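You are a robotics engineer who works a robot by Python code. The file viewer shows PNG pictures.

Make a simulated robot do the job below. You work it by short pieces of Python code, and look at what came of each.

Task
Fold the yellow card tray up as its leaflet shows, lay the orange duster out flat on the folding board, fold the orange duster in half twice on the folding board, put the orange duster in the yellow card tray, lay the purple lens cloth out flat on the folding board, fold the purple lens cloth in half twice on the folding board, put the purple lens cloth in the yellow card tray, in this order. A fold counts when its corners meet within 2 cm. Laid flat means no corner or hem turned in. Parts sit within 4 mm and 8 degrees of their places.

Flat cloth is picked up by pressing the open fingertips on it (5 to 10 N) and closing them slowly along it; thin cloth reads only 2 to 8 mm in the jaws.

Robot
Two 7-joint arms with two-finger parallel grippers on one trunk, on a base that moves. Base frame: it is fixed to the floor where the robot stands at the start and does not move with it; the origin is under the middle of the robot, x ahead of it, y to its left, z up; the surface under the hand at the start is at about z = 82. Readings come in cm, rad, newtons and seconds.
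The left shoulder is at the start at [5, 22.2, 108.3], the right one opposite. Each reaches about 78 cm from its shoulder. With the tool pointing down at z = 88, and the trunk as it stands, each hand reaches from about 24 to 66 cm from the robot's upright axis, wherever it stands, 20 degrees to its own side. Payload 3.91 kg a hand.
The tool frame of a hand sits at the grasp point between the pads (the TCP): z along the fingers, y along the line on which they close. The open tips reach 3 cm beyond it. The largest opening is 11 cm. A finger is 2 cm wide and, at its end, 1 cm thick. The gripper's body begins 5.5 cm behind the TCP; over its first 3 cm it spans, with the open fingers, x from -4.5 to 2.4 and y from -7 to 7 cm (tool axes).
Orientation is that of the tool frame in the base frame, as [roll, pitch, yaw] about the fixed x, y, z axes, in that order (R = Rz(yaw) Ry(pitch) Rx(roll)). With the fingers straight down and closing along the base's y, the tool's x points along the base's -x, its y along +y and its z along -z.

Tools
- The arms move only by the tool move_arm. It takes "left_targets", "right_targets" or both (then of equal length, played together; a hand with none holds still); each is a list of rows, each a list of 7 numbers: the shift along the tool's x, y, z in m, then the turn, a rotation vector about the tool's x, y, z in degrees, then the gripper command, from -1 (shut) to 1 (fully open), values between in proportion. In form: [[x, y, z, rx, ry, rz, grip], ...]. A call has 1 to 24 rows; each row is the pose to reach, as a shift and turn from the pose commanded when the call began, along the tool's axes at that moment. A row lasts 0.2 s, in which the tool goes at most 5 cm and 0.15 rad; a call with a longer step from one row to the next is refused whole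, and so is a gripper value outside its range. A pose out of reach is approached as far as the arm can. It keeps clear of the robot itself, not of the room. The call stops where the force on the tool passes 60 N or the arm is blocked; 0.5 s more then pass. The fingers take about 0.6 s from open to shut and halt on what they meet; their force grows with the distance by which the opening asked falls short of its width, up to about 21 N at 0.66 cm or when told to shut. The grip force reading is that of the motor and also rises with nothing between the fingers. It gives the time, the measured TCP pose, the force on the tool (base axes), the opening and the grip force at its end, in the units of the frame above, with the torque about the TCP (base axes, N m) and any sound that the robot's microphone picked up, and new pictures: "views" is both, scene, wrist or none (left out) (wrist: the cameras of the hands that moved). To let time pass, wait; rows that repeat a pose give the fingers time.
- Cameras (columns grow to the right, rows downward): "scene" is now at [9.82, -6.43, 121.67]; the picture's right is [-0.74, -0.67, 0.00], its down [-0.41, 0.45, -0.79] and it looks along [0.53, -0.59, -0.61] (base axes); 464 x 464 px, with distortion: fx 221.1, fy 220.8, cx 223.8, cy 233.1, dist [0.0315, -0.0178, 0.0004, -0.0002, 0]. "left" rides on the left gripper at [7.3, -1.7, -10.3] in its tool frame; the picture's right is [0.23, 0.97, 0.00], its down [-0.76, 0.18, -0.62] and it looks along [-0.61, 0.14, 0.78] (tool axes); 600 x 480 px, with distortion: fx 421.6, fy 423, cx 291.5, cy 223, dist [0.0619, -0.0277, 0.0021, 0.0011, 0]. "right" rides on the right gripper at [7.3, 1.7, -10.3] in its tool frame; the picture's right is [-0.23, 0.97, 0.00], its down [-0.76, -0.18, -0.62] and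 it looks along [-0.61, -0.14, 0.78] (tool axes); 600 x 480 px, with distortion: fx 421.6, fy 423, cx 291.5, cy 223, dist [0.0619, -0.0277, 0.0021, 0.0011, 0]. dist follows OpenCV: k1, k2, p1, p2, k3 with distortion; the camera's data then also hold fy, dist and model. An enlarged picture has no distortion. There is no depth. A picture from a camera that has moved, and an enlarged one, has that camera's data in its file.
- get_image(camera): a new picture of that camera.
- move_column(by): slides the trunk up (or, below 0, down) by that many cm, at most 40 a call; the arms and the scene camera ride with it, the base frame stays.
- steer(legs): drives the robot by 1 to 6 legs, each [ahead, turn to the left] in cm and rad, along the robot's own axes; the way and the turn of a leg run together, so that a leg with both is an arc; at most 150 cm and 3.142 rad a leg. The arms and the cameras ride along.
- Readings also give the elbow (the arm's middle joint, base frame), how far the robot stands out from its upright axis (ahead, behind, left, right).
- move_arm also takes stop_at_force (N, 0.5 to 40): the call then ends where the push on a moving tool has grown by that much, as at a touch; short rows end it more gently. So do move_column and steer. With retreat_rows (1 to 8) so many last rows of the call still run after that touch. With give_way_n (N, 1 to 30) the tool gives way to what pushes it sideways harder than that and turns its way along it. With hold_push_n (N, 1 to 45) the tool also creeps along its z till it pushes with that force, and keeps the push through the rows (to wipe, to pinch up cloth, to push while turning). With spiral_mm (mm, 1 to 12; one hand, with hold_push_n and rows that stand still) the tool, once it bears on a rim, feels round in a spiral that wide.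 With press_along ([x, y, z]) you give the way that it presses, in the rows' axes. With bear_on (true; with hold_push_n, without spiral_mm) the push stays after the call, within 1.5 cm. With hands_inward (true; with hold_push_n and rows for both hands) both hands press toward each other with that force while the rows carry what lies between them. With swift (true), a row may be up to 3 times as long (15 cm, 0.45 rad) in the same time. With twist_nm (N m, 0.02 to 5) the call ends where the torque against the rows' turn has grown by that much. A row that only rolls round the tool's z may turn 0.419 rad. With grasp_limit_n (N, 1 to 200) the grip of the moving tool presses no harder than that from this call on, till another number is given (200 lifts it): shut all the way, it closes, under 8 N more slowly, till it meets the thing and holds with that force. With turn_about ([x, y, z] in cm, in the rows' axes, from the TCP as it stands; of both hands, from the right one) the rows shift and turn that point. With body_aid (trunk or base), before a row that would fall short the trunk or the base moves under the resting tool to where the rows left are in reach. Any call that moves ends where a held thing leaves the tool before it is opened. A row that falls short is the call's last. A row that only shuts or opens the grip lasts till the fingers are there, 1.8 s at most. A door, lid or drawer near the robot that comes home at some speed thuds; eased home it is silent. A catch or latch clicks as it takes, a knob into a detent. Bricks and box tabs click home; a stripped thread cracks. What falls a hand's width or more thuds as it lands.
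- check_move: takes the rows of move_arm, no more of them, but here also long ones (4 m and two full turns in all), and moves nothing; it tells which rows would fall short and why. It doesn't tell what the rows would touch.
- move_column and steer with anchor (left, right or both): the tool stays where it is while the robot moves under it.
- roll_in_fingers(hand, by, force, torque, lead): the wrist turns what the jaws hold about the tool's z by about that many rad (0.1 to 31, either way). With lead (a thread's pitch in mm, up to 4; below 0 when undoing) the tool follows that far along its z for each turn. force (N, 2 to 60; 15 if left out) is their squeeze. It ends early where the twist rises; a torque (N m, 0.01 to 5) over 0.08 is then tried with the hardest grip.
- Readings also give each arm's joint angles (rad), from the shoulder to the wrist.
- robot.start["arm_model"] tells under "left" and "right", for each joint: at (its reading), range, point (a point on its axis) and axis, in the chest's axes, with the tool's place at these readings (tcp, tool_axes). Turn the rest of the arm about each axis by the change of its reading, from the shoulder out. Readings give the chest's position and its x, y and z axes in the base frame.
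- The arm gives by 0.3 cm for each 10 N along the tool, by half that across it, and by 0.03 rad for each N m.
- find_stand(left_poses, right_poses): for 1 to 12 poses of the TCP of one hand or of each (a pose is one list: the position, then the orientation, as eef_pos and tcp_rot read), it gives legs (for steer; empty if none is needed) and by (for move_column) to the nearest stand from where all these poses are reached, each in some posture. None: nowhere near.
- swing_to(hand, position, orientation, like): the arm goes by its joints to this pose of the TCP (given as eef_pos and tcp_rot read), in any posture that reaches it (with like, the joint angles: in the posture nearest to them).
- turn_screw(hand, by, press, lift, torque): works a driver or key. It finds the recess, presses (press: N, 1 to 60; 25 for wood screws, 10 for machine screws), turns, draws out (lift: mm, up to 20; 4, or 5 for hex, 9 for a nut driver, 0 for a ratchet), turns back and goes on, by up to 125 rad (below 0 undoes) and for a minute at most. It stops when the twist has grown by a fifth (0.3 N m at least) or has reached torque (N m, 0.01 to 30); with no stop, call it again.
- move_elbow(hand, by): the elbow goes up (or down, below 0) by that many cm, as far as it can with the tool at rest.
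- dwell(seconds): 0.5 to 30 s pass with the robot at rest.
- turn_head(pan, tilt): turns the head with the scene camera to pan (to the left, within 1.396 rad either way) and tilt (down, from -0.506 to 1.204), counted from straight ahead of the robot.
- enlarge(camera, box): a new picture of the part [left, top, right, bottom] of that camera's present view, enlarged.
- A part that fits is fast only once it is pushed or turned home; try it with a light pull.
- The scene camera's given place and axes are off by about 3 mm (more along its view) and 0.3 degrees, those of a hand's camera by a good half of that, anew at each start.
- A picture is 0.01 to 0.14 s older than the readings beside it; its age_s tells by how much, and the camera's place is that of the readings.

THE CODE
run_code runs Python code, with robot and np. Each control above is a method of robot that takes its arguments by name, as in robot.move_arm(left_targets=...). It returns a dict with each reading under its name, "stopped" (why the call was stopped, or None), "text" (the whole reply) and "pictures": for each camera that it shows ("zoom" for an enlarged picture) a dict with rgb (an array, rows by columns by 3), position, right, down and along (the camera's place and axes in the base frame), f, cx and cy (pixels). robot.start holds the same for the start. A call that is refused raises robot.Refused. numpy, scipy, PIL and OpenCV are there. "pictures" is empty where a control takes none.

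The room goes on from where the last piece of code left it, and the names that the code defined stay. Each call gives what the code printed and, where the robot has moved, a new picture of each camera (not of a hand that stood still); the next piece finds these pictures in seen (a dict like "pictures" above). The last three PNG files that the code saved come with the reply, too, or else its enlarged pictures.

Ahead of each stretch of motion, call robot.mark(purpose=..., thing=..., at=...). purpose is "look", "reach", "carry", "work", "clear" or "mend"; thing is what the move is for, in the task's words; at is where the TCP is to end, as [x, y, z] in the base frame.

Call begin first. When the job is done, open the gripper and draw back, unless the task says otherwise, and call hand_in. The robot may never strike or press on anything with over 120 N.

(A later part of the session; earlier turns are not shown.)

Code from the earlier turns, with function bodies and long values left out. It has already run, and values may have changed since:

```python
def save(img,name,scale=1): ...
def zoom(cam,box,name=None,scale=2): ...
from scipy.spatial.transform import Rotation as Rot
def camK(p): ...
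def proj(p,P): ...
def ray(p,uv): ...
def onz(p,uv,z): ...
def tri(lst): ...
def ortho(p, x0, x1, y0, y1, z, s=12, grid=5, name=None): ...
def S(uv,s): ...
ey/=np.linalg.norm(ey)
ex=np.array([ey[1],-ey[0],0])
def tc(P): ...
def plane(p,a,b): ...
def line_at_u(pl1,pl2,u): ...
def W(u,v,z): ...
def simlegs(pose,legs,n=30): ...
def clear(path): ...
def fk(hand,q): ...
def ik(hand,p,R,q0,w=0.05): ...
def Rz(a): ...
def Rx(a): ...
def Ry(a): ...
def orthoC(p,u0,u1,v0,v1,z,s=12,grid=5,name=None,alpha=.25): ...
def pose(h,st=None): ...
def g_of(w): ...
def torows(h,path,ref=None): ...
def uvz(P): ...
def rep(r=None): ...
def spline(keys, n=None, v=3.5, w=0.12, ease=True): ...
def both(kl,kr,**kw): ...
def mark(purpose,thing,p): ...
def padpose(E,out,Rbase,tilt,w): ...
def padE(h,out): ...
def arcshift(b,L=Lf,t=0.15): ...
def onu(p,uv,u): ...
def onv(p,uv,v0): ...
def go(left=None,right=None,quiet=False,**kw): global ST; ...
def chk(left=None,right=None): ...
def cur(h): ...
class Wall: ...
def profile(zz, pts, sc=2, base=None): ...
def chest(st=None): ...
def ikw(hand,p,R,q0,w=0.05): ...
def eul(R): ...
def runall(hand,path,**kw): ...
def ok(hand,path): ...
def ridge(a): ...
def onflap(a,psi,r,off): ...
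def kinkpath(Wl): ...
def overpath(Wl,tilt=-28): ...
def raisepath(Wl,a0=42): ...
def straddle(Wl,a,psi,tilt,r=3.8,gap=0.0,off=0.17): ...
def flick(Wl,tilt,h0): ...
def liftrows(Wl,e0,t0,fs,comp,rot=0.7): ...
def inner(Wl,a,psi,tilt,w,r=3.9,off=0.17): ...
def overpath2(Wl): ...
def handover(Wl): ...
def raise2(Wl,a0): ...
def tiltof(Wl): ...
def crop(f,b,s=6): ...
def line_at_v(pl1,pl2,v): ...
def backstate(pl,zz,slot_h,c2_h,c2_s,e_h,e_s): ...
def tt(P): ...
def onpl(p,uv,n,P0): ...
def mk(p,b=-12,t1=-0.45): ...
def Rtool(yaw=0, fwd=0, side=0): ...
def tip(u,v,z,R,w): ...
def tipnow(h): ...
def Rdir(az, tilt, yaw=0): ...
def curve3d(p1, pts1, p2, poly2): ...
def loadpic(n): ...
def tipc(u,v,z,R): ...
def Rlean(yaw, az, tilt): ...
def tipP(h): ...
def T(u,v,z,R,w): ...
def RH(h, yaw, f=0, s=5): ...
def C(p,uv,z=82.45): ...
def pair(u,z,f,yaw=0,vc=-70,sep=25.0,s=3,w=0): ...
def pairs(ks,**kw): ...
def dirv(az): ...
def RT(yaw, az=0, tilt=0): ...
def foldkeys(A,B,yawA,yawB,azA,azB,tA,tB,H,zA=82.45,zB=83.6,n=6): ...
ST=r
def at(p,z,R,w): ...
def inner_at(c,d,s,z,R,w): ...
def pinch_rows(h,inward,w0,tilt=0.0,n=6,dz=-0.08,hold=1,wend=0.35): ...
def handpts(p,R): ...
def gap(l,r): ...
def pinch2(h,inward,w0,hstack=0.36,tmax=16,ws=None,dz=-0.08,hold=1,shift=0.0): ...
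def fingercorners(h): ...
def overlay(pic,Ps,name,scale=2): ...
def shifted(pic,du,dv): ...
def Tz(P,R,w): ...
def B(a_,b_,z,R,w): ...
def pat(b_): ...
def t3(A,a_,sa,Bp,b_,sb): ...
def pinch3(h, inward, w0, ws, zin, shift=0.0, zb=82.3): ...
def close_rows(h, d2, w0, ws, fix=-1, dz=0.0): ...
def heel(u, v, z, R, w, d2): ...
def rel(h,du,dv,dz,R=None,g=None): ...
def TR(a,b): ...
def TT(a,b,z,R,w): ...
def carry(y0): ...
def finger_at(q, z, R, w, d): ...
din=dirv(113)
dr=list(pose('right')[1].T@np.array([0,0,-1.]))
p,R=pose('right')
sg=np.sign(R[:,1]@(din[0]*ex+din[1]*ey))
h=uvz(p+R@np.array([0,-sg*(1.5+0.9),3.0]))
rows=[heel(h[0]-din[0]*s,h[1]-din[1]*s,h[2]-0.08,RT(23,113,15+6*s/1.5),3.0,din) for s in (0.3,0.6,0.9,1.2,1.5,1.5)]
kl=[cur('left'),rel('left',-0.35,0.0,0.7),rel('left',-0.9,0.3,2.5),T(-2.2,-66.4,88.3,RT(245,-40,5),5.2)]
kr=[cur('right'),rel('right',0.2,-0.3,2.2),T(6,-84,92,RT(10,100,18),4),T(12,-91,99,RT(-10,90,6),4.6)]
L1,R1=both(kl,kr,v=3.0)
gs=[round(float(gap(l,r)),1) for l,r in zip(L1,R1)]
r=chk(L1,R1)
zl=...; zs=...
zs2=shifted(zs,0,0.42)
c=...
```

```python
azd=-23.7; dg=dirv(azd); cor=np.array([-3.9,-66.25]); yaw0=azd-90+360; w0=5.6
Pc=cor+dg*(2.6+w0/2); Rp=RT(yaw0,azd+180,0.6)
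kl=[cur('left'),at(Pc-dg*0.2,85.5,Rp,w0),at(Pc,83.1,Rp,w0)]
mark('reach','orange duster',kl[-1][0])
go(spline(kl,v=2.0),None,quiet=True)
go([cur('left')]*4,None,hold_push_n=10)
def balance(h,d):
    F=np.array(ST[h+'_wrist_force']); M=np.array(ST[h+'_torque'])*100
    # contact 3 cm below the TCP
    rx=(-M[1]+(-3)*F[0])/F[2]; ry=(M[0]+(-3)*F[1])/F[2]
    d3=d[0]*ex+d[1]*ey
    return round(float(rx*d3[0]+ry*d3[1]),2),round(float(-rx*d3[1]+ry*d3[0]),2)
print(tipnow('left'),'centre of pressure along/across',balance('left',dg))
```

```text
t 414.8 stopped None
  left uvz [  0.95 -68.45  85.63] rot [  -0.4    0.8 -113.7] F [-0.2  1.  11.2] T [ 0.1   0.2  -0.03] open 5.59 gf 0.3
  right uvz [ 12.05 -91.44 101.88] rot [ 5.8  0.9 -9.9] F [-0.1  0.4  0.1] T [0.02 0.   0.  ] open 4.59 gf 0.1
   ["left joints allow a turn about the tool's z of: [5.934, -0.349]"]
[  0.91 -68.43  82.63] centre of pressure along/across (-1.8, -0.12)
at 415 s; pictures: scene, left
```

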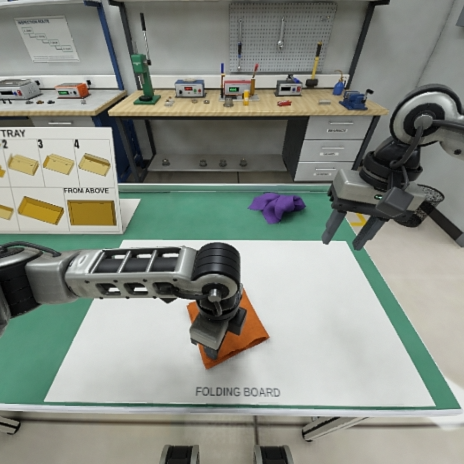

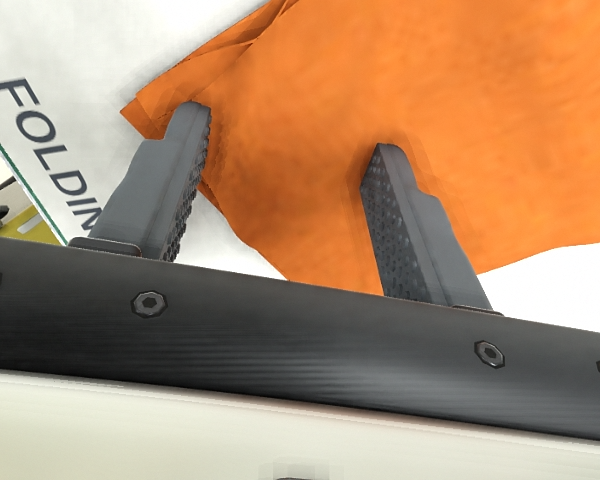

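```python
rows=pinch_rows('left',dg,5.6,tilt=-1.3,n=10,dz=-0.05,hold=0,wend=0.6)
first=(rows[0][0]+(dg[0]*ex+dg[1]*ey)*(-0.25),rows[0][1],g_of(5.6))
go([first]+rows[:5],None)
print(tipnow('left'),balance('left',dg))
zl=zoom('left',[110,0,470,288],'a.png',2)
zs=zoom('scene',[169,274,279,384],'b.png',2)
```

```text
t 416.5 stopped None
  left uvz [  2.17 -68.98  85.7 ] rot [  -1.4    1.9 -113.9] F [-1.8  0.2  9.7] T [0.07 0.09 0.  ] open 2.95 gf 1.4
  right uvz [ 12.03 -91.43 101.91] rot [ 5.8  0.9 -9.9] F [ 1.  -0.4  0.2] T [0.01 0.02 0.04] open 4.59 gf 0.0
   ["left joints allow a turn about the tool's z of: [5.76, -0.524]"]
[  2.07 -68.94  82.7 ] (-0.6, 0.48)
at 416 s; pictures: scene, left, a.png, b.png
```

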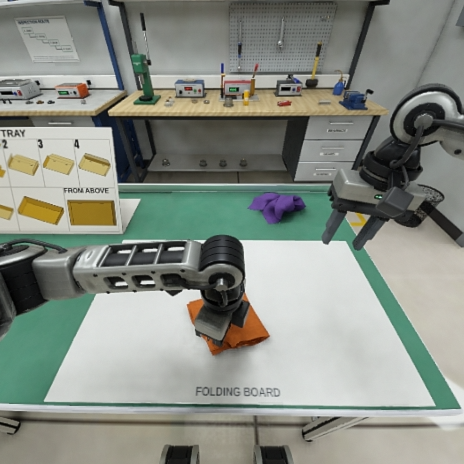

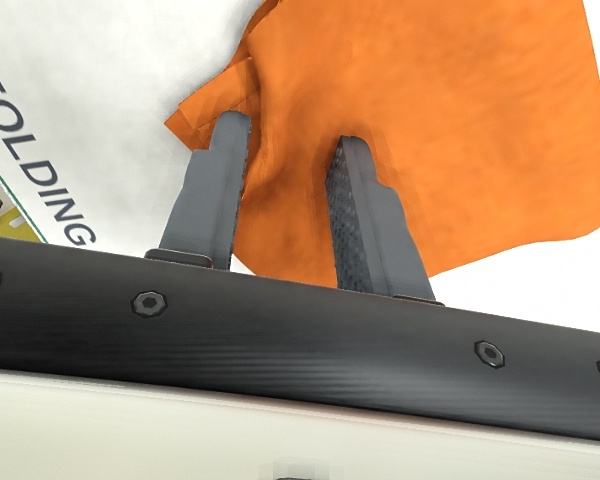

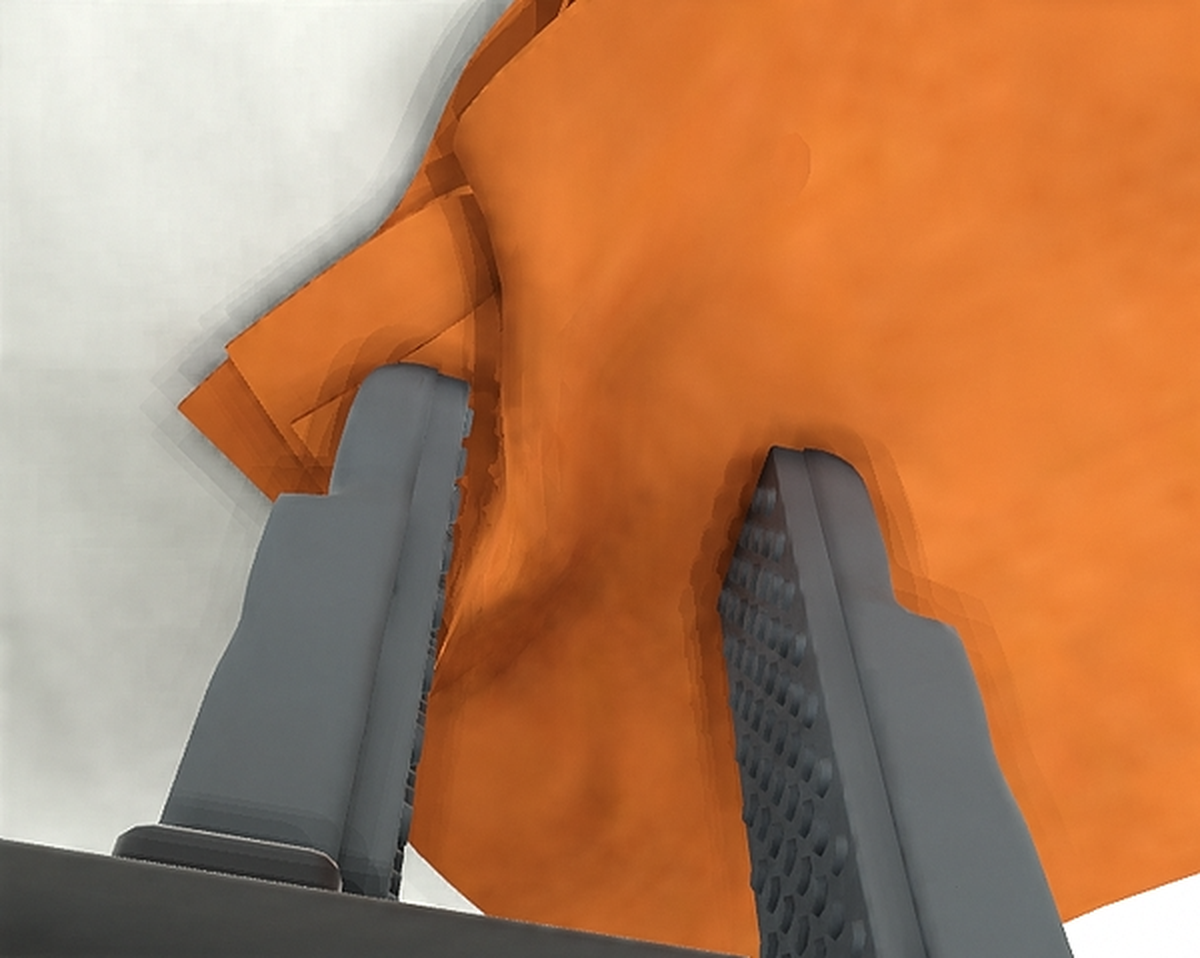

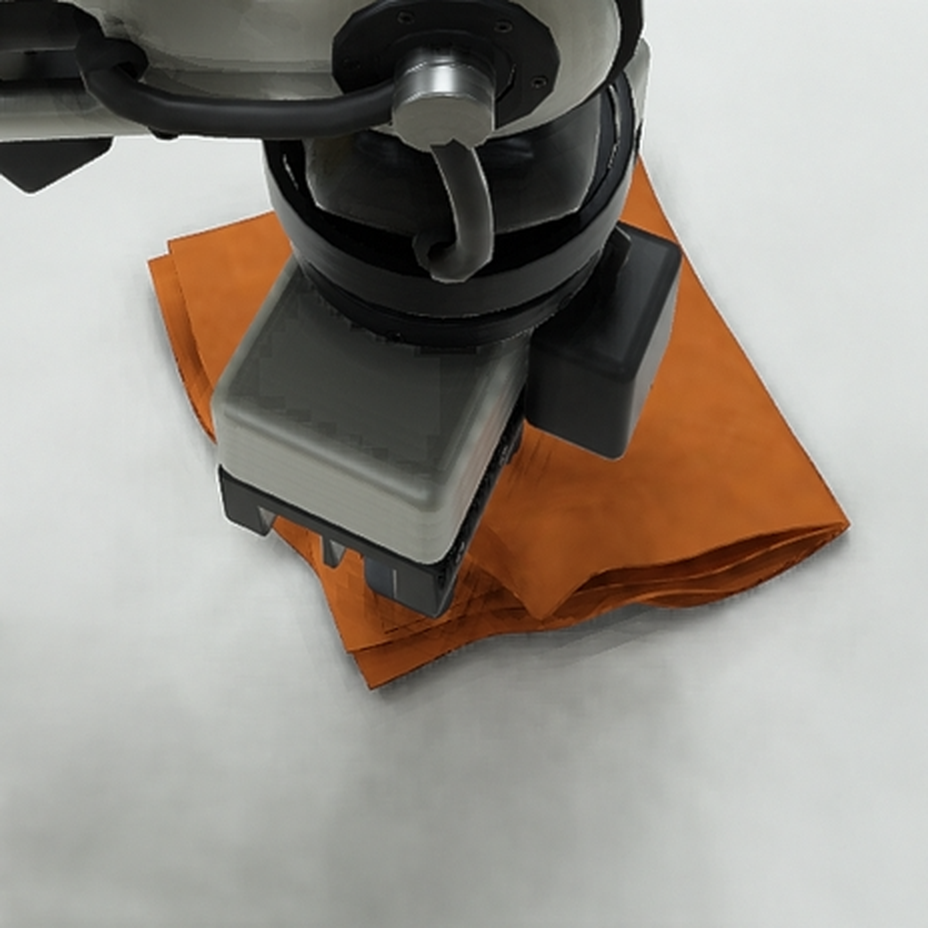

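```python
rows=pinch_rows('left',dg,2.95,tilt=-0.7,n=5,dz=-0.02,hold=1,wend=0.7)
go(rows,None)
print(tipnow('left'),balance('left',dg))
zl=zoom('left',[110,0,470,288],'a.png',2)
zs=zoom('scene',[169,274,279,384],'b.png',2)
```

```text
t 417.8 stopped None
  left uvz [  3.38 -69.47  85.63] rot [  -2.2    2.7 -113.8] F [-2.2  1.3  9.4] T [ 0.03  0.09 -0.01] open 0.32 gf 3.1
  right uvz [ 12.06 -91.44 101.91] rot [ 5.8  0.9 -9.9] F [ 0.2  0.  -0.4] T [ 0.04 -0.02 -0.02] open 4.59 gf 0.0
   ["left joints allow a turn about the tool's z of: [5.76, -0.524]"]
[  3.23 -69.42  82.63] (-0.2, -0.2)
at 418 s; pictures: scene, left, a.png, b.png
```

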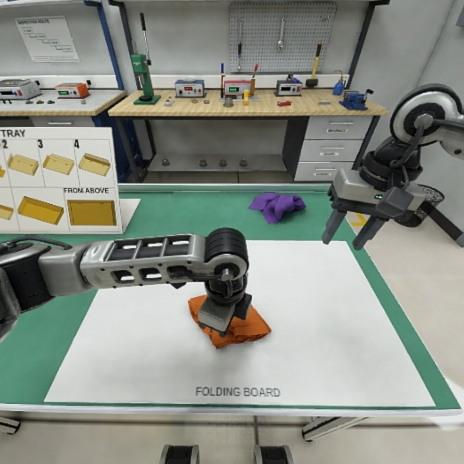

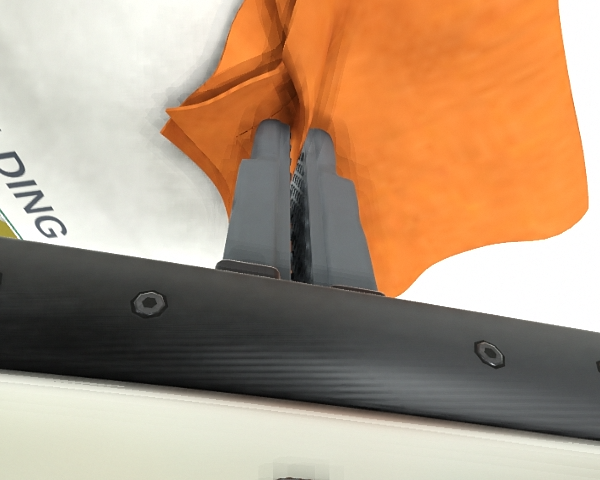

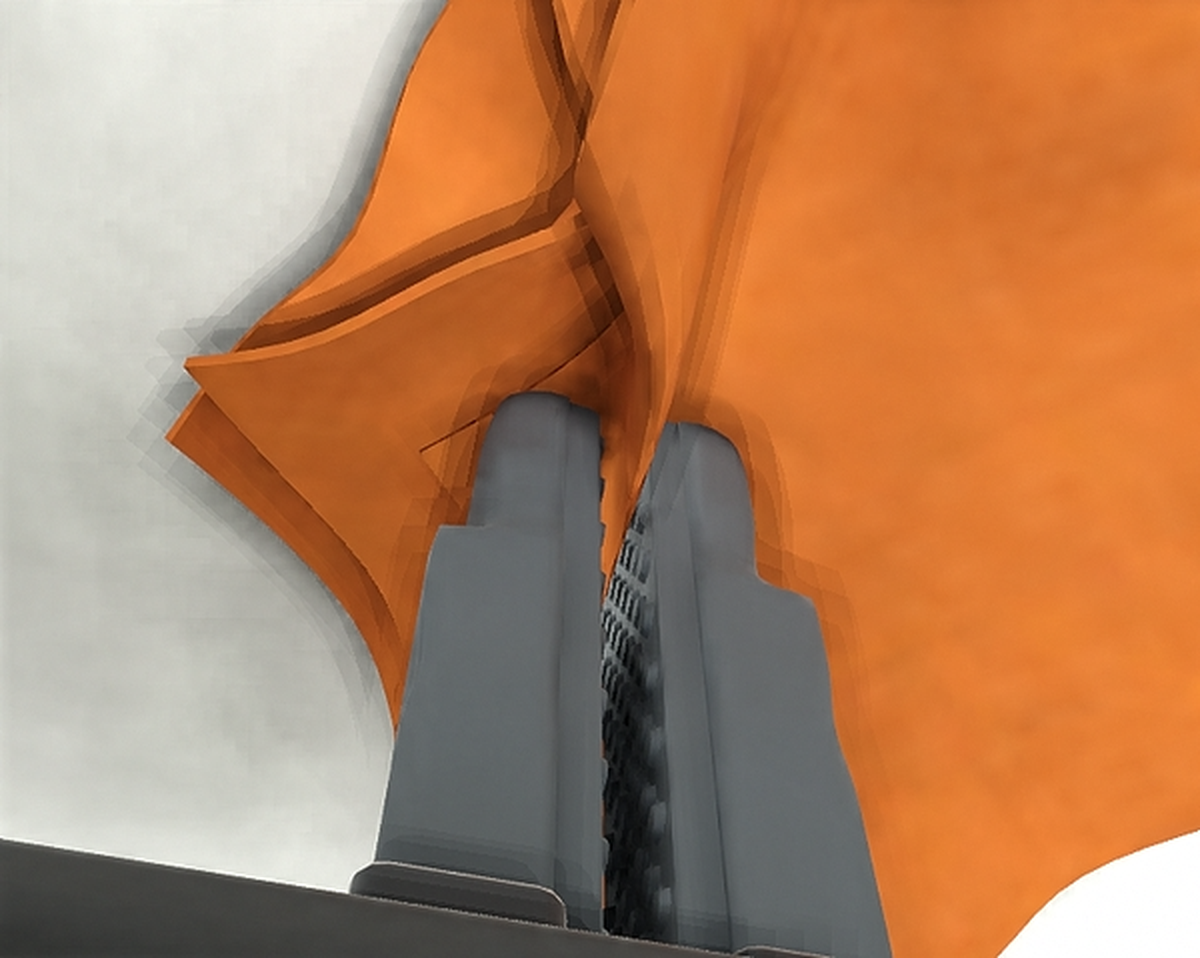

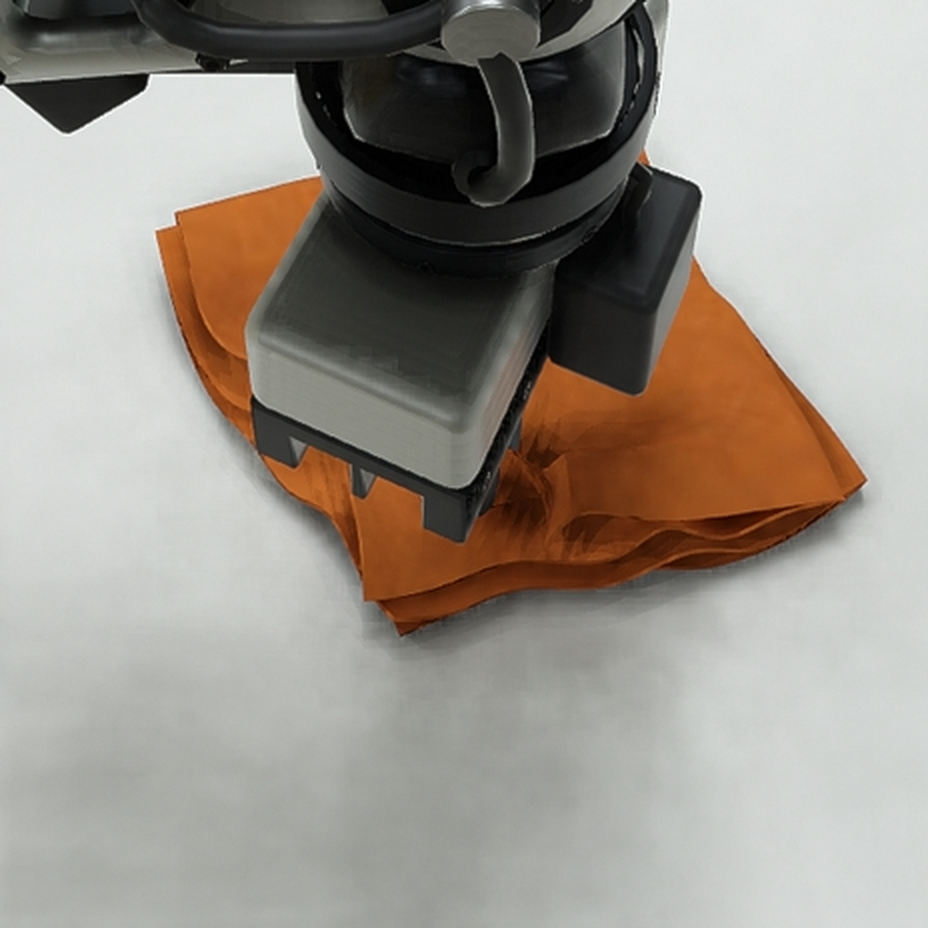

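```python
def spread_rows(h,inward,w0,ws,tilts,dz=0.0):
    p,R=pose(h)[:2]
    d=inward[0]*ex+inward[1]*ey; d=np.array([d[0],d[1],0.]); d/=np.linalg.norm(d)
    sg=np.sign(R[:,1]@d); Pin=p+R@np.array([0,sg*(w0/2+0.4),3.0])+np.array([0,0,dz])
    ax=np.cross(np.array([0,0,-1.]),d); rows=[]
    for w,t in zip(ws,tilts):
        R2=Rot.from_rotvec(ax*np.radians(t)).as_matrix()@R
        rows.append((Pin-R2@np.array([0,sg*(w/2+0.4),3.0]),R2,g_of(w)))
    return rows
mark('mend','orange duster',pose('left')[0])
go(spread_rows('left',dg,0.32,[0.9,1.5,2.1,2.7,3.3,3.3],[-0.4,-0.7,-0.7,-0.6,-0.4,-0.4]),None)
print(tipnow('left'),balance('left',dg))
zl=zoom('left',[60,0,420,288],'a.png',2)
zs=zoom('scene',[169,274,279,384],'b.png',2)
```

```text
t 419.1 stopped None
  left uvz [  2.23 -68.9   85.76] rot [  -2.4    2.5 -113.7] F [ 1.7 -1.   6.5] T [-0.09 -0.09 -0.01] open 3.23 gf 0.1
  right uvz [ 12.07 -91.46 101.9 ] rot [ 5.9  0.9 -9.9] F [-1.2 -0.2 -0.5] T [ 0.05 -0.02 -0.02] open 4.59 gf 0.0
   ["left joints allow a turn about the tool's z of: [5.76, -0.524]"]
[  2.09 -68.87  82.76] (0.97, -0.58)
at 419 s; pictures: scene, left, a.png, b.png
```

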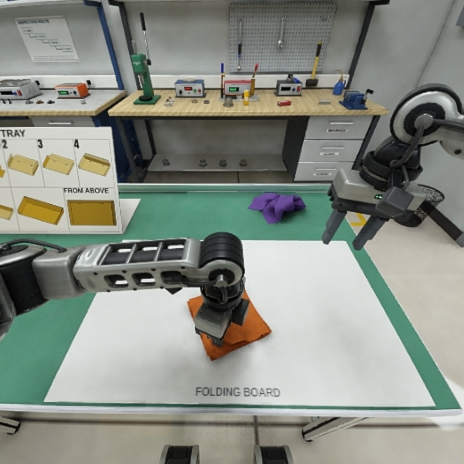

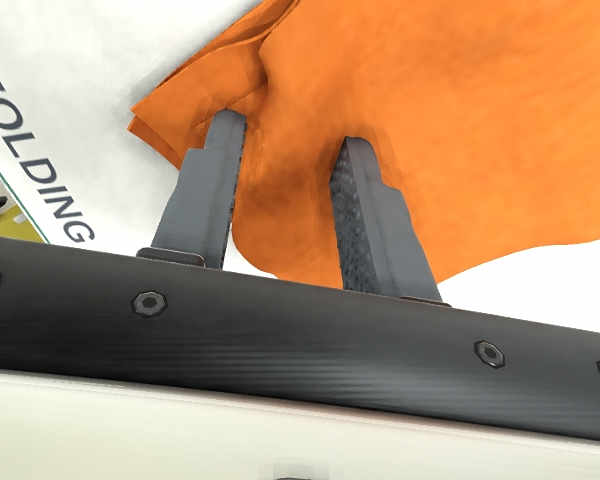

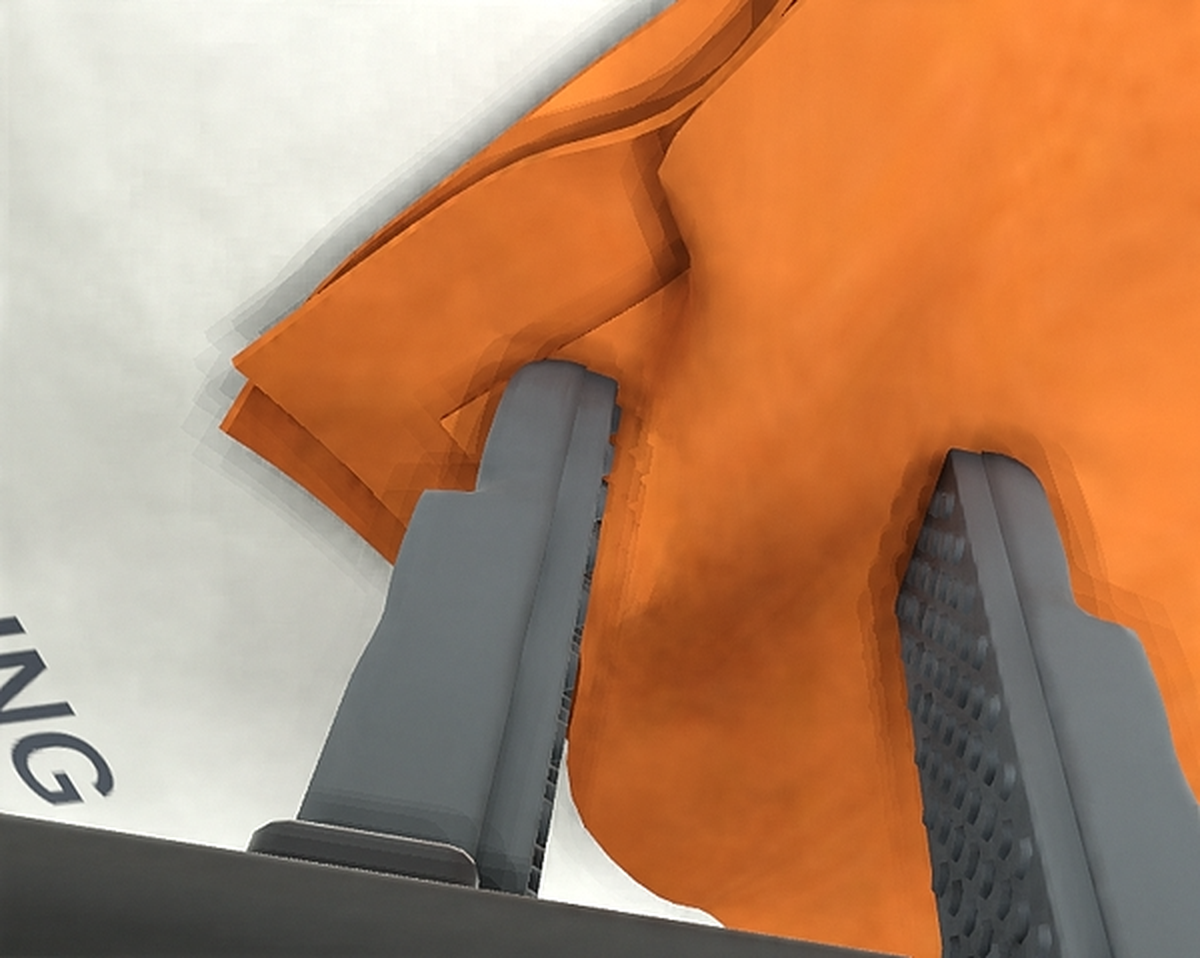

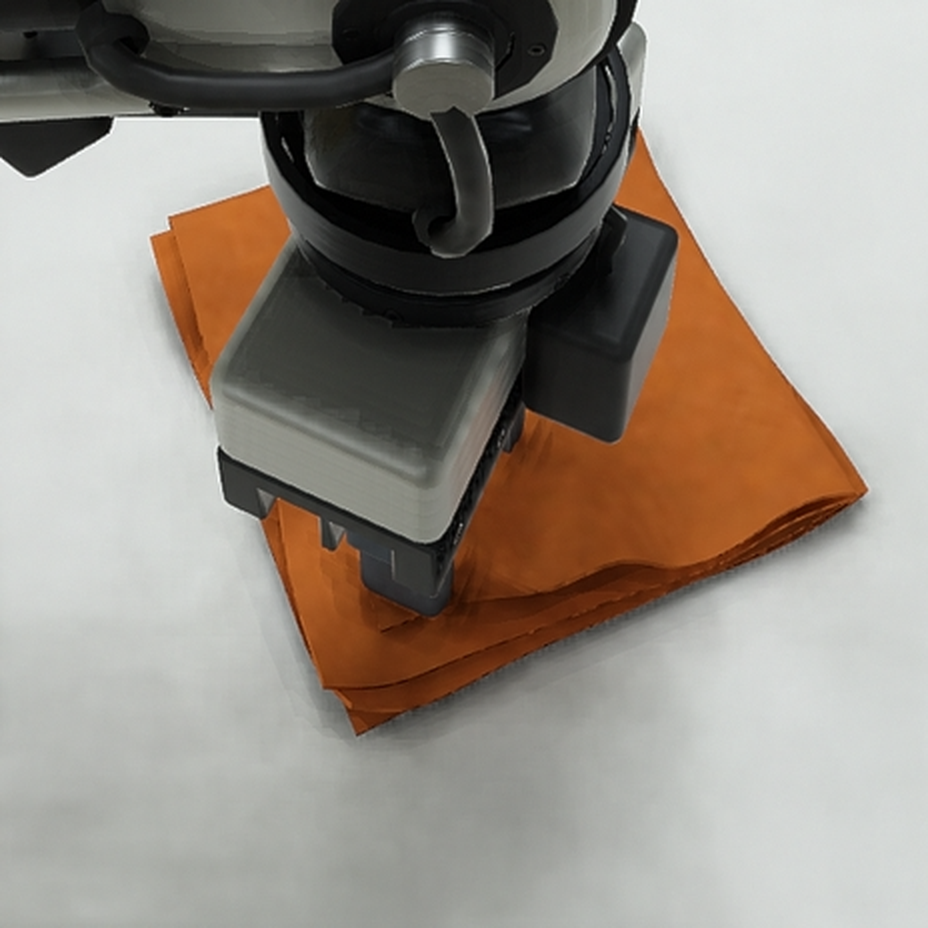

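```python
go(spread_rows('left',dg,3.23,[3.8,4.4,5.0,5.6,6.0,6.0],[0.25,0.5,0.75,0.95,1.05,1.05],dz=-0.06),None)
print(tipnow('left'),balance('left',dg))
zl=zoom('left',[60,0,420,288],'a.png',2)
zs=zoom('scene',[169,274,279,384],'b.png',2)
```

```text
t 420.7 stopped None
  left uvz [  1.21 -68.44  85.88] rot [  -1.8    1.  -113.7] F [ 1.  -0.9  7.1] T [-0.   -0.22 -0.01] open 6.03 gf 0.0
  right uvz [ 12.06 -91.47 101.91] rot [  5.8   0.9 -10. ] F [ 0.3  0.2 -1.1] T [ 0.   -0.02  0.02] open 4.59 gf 0.0
   ["left joints allow a turn about the tool's z of: [5.934, -0.349]"]
[  1.12 -68.45  82.88] (2.24, 1.37)
at 421 s; pictures: scene, left, a.png, b.png
```

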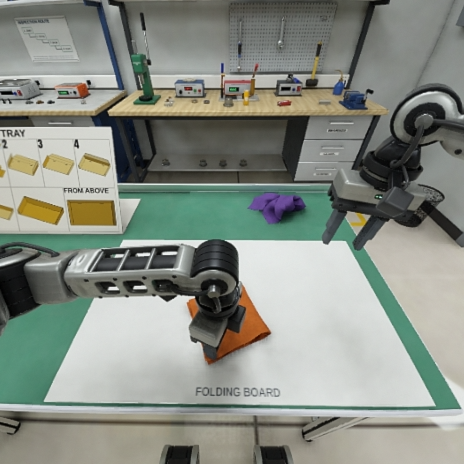

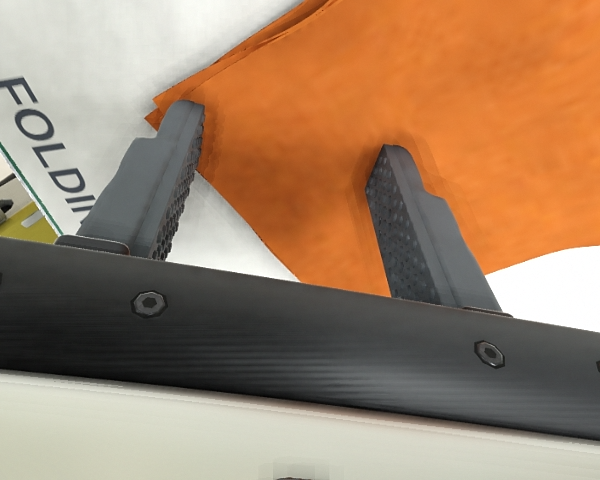

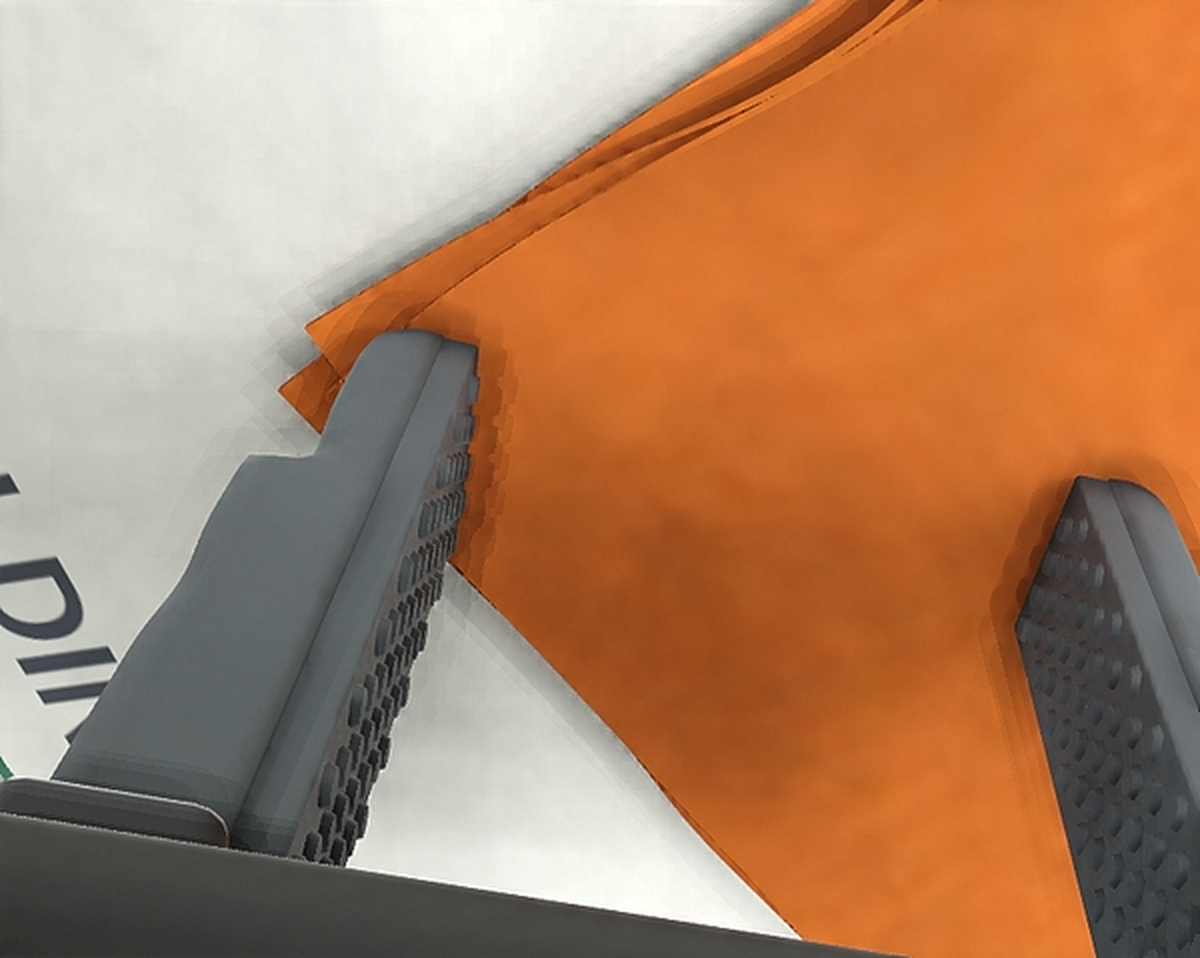

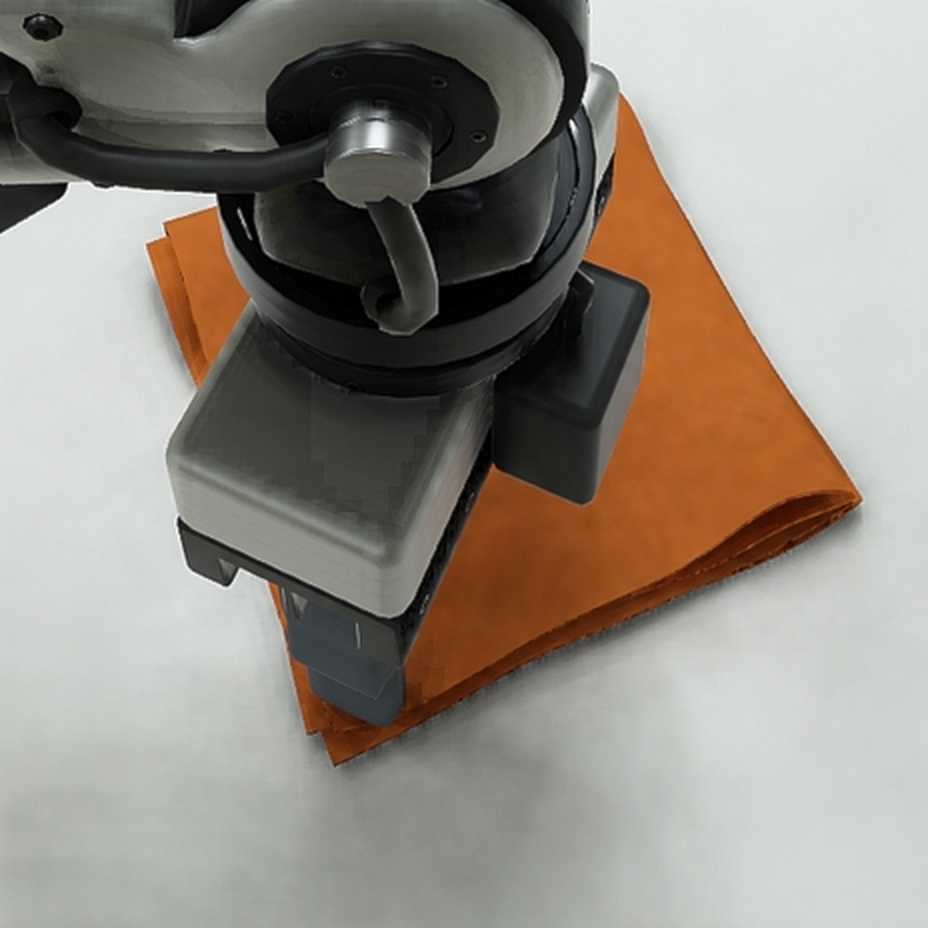

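```python
zs2=shifted(zs,0,0.42)
sL=C(zs2,(165/2,223/2),83.3)[:2]; sLi=C(zs2,(147/2,244/2),82.8)[:2]; ap=C(zs2,(622/2,92/2),83.3)[:2]; print(sL,sLi,ap)
dsp=(ap-sL)/np.linalg.norm(ap-sL); azsp=np.degrees(np.arctan2(dsp[1],dsp[0])); print(azsp)
ysp=azsp+270; nin=dirv(azsp-90)
mid=(sL+ap)/2+nin*1.3
kl=[cur('left'),rel('left',0,0,2.2),at(mid,87.5,RT(ysp),7.0)]
r=chk(kl[1:],None)
mark('reach','orange duster',at(mid,82.8,RT(ysp),7)[0])
go(spline(kl,v=3.0),None)
pl=seen['left']
zs=zoom('scene',[169,274,279,384],'b.png',2)
save(pl['rgb'],'a.png',2)
```

```text
[  9.34 -61.47] [  9.   -60.97] [ 13.49 -74.04]
-71.72930045341543
every row is in reach
t 423.4 stopped None
  left uvz [ 10.3  -68.14  90.23] rot [  -0.4    0.2 -161.7] F [-0.2 -0.4  1. ] T [0.02 0.   0.01] open 6.93 gf 0.2
  right uvz [ 12.08 -91.45 101.9 ] rot [ 5.8  0.9 -9.9] F [-1.  -0.3 -0.9] T [ 0.01  0.04 -0.03] open 4.59 gf 0.1
   ["left joints allow a turn about the tool's z of: [4.712, -1.396]"]
at 423 s; pictures: scene, left, b.png, a.png
```

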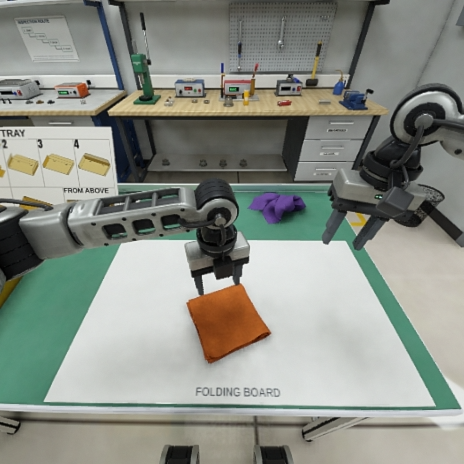

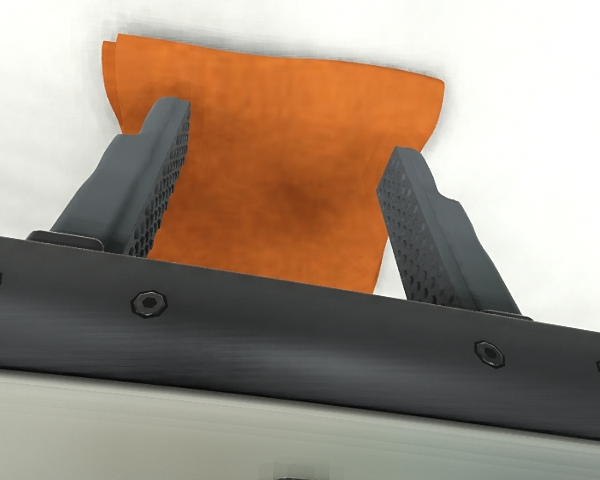

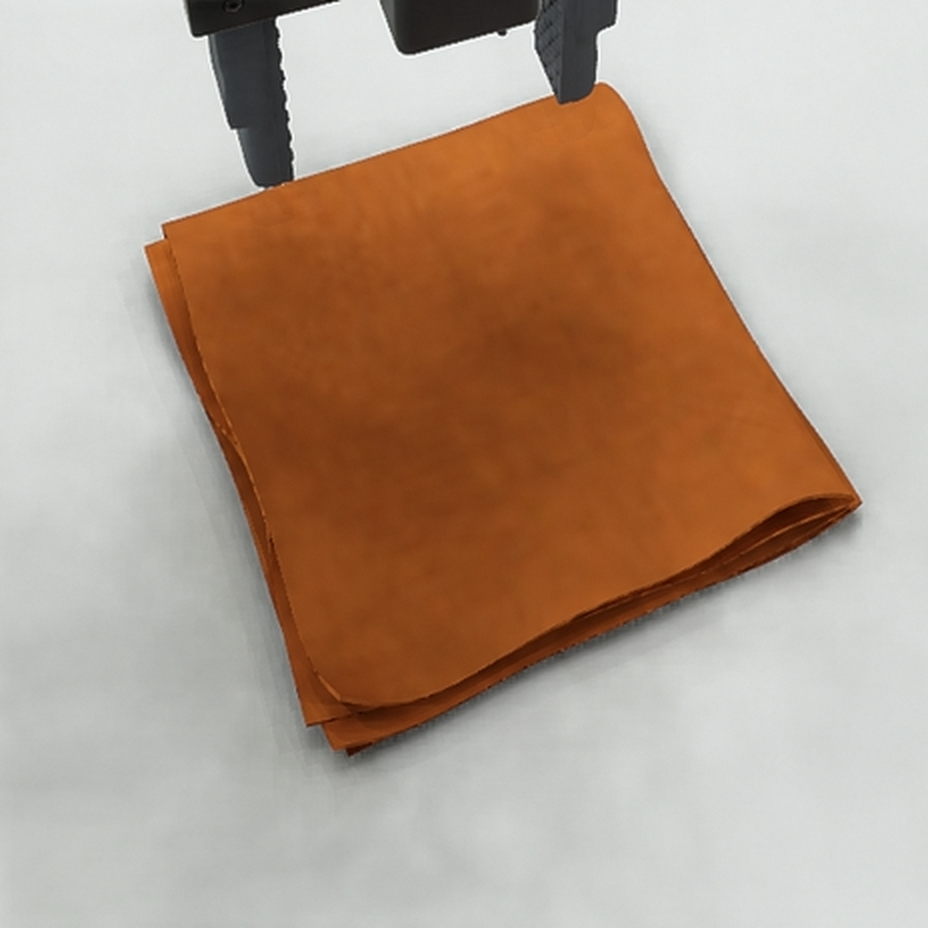

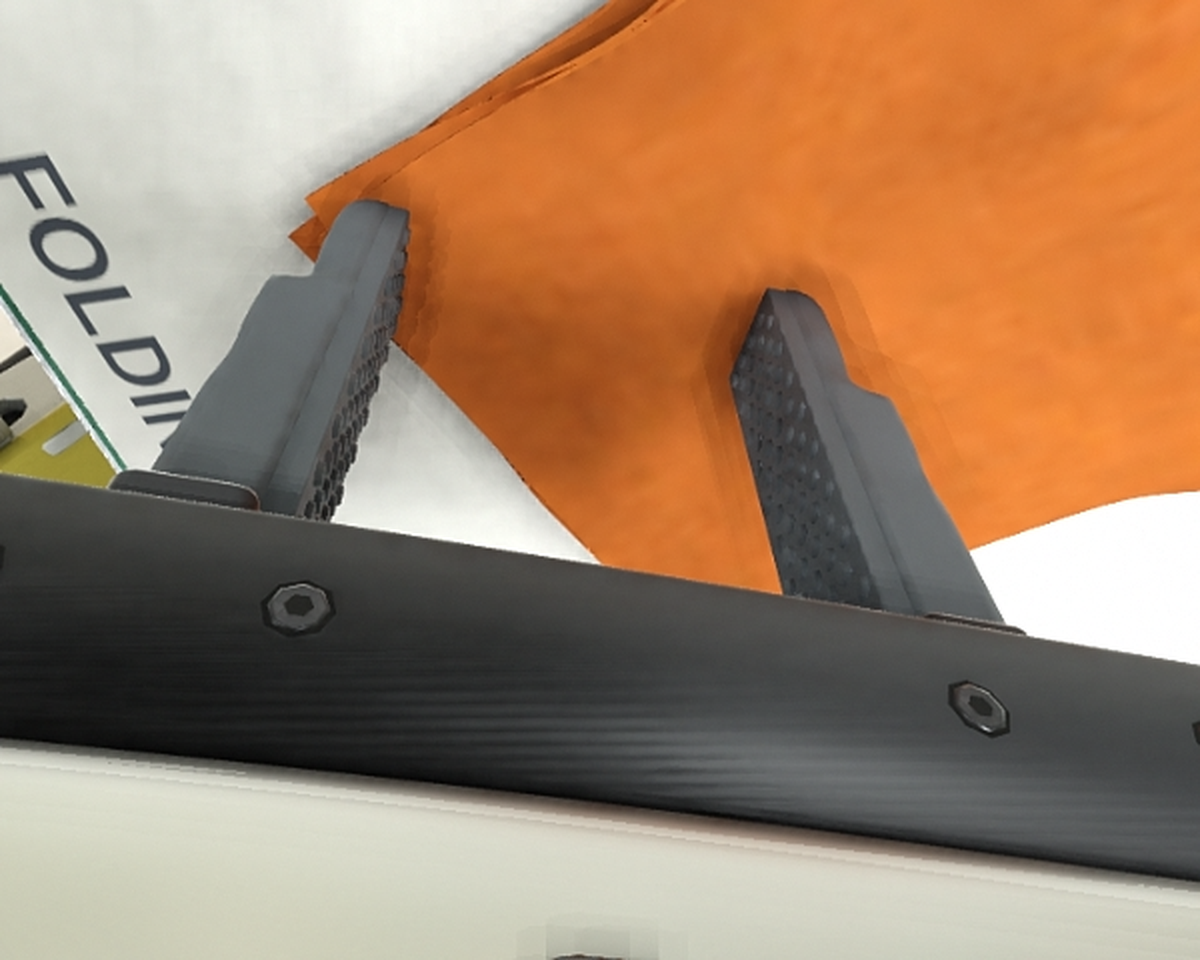

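```python
pl=seen['left']; zs2=shifted(zs,0,0.42)
a=t3(pl,(118,35),1,zs2,(163,224),2); b=t3(pl,(444,82),1,zs2,(606,85),2); c=t3(pl,(103,42),1,zs2,(146,245),2); print(a,b,c)
print([C(pl,q,82.6).round(1) for q in [(200,47),(280,57),(360,64)]])
sL=a[0][:2]; ap=b[0][:2]
dsp=(ap-sL)/np.linalg.norm(ap-sL); azsp=np.degrees(np.arctan2(dsp[1],dsp[0])); ysp=azsp+270; nin=dirv(azsp-90); print(azsp,np.linalg.norm(ap-sL))
mid=(sL+ap)/2+nin*1.05+dsp*0.0; w0=5.3
Rp=RT(ysp)
go(spline([cur('left'),at(mid,85.2,Rp,w0),at(mid,83.15,Rp,w0)],v=1.8),None,quiet=True)
go([cur('left')]*3,None,hold_push_n=9)
print(tipnow('left'),balance('left',dsp))
zl=zoom('left',[60,0,540,260],'a.png',2)
```

```text
(array([  9.18, -61.27,  83.58]), 0.2) (array([ 14.2 , -73.52,  82.44]), 0.18) (array([  8.6 , -60.86,  83.52]), 0.21)
[array([ 10. , -63.8,  82.6]), array([ 11.4, -66.8,  82.6]), array([ 12.9, -69.8,  82.6])]
-67.71638184429838 13.238689512183592
t 425.7 stopped None
  left uvz [ 10.84 -67.76  85.83] rot [   0.2   -0.  -157.9] F [-1.1  0.4  8.6] T [0.04 0.04 0.03] open 5.26 gf 0.2
  right uvz [ 11.94 -91.48 101.94] rot [ 5.8  0.9 -9.9] F [-0.5 -0.1 -0.1] T [-0.01 -0.   -0.03] open 4.59 gf 0.0
   ["left joints allow a turn about the tool's z of: [4.712, -1.571]"]
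[ 10.84 -67.76  82.83] (-0.37, 0.06)
at 426 s; pictures: scene, left, a.png
```

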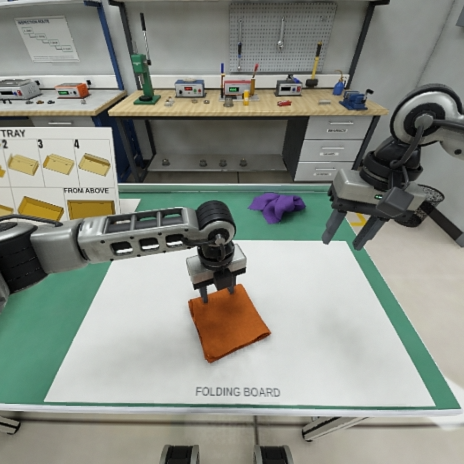

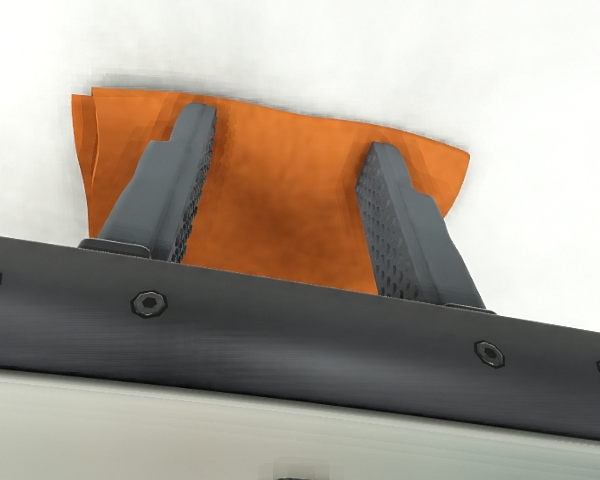

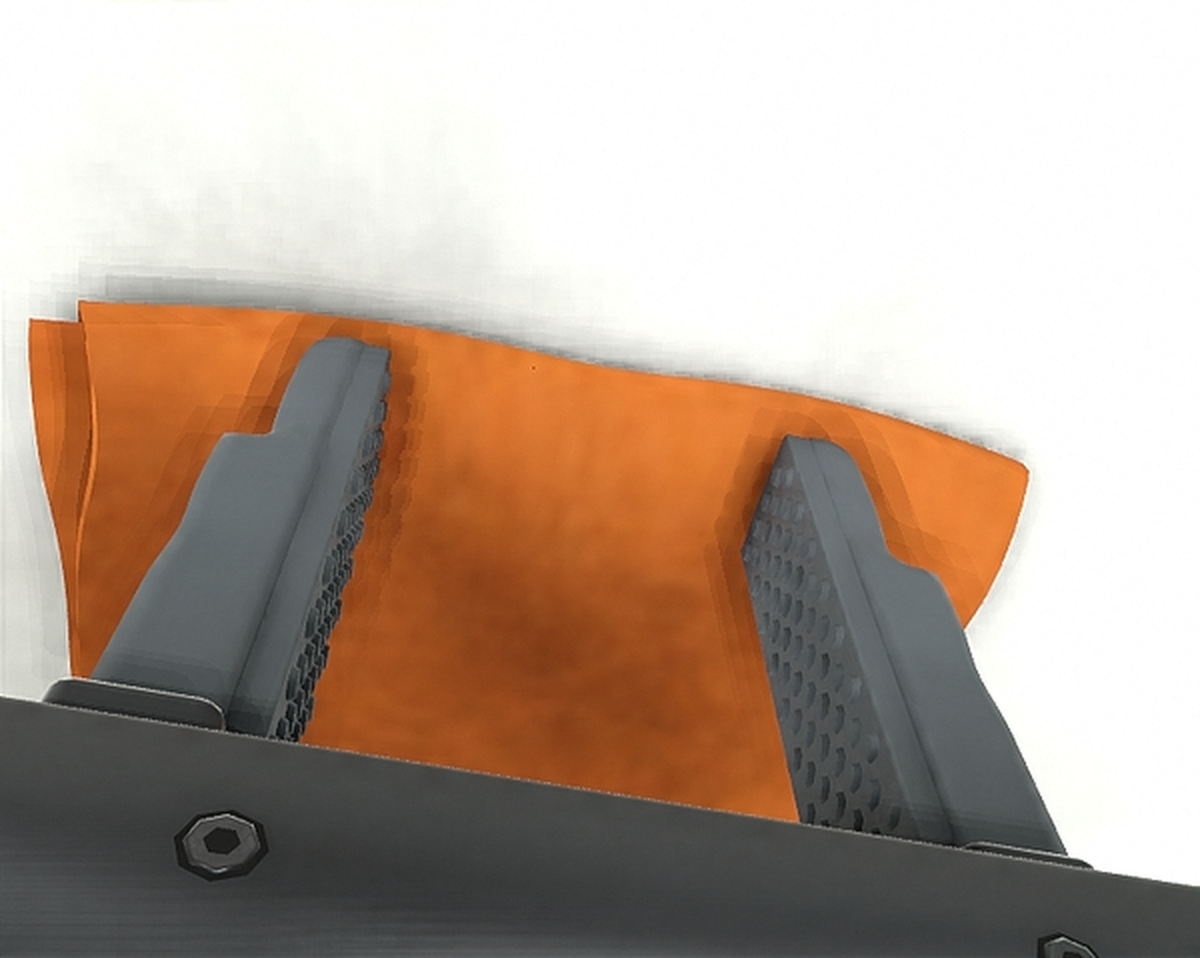

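```python
p,R=pose('left')
go([(p,R,g_of(w)) for w in (4.8,4.2,3.6,3.0,2.4,1.8,1.8)],None)
print(tipnow('left'),balance('left',dsp))
zl=zoom('left',[100,0,500,260],'a.png',2)
zs=zoom('scene',[169,274,279,384],'b.png',2)
```

```text
t 429.0 stopped None
  left uvz [ 10.85 -67.81  85.86] rot [  -0.    -0.3 -157.9] F [ 0.5 -1.8  6.8] T [-0.15 -0.07  0.05] open 1.76 gf 2.0
  right uvz [ 11.97 -91.49 101.93] rot [ 5.9  0.9 -9.9] F [ 0.3  0.9 -0.5] T [ 0.03 -0.    0.  ] open 4.59 gf 0.1
   ["left joints allow a turn about the tool's z of: [4.712, -1.571]"]
[ 10.85 -67.82  82.86] (1.56, 0.15)
at 429 s; pictures: scene, left, a.png, b.png
```

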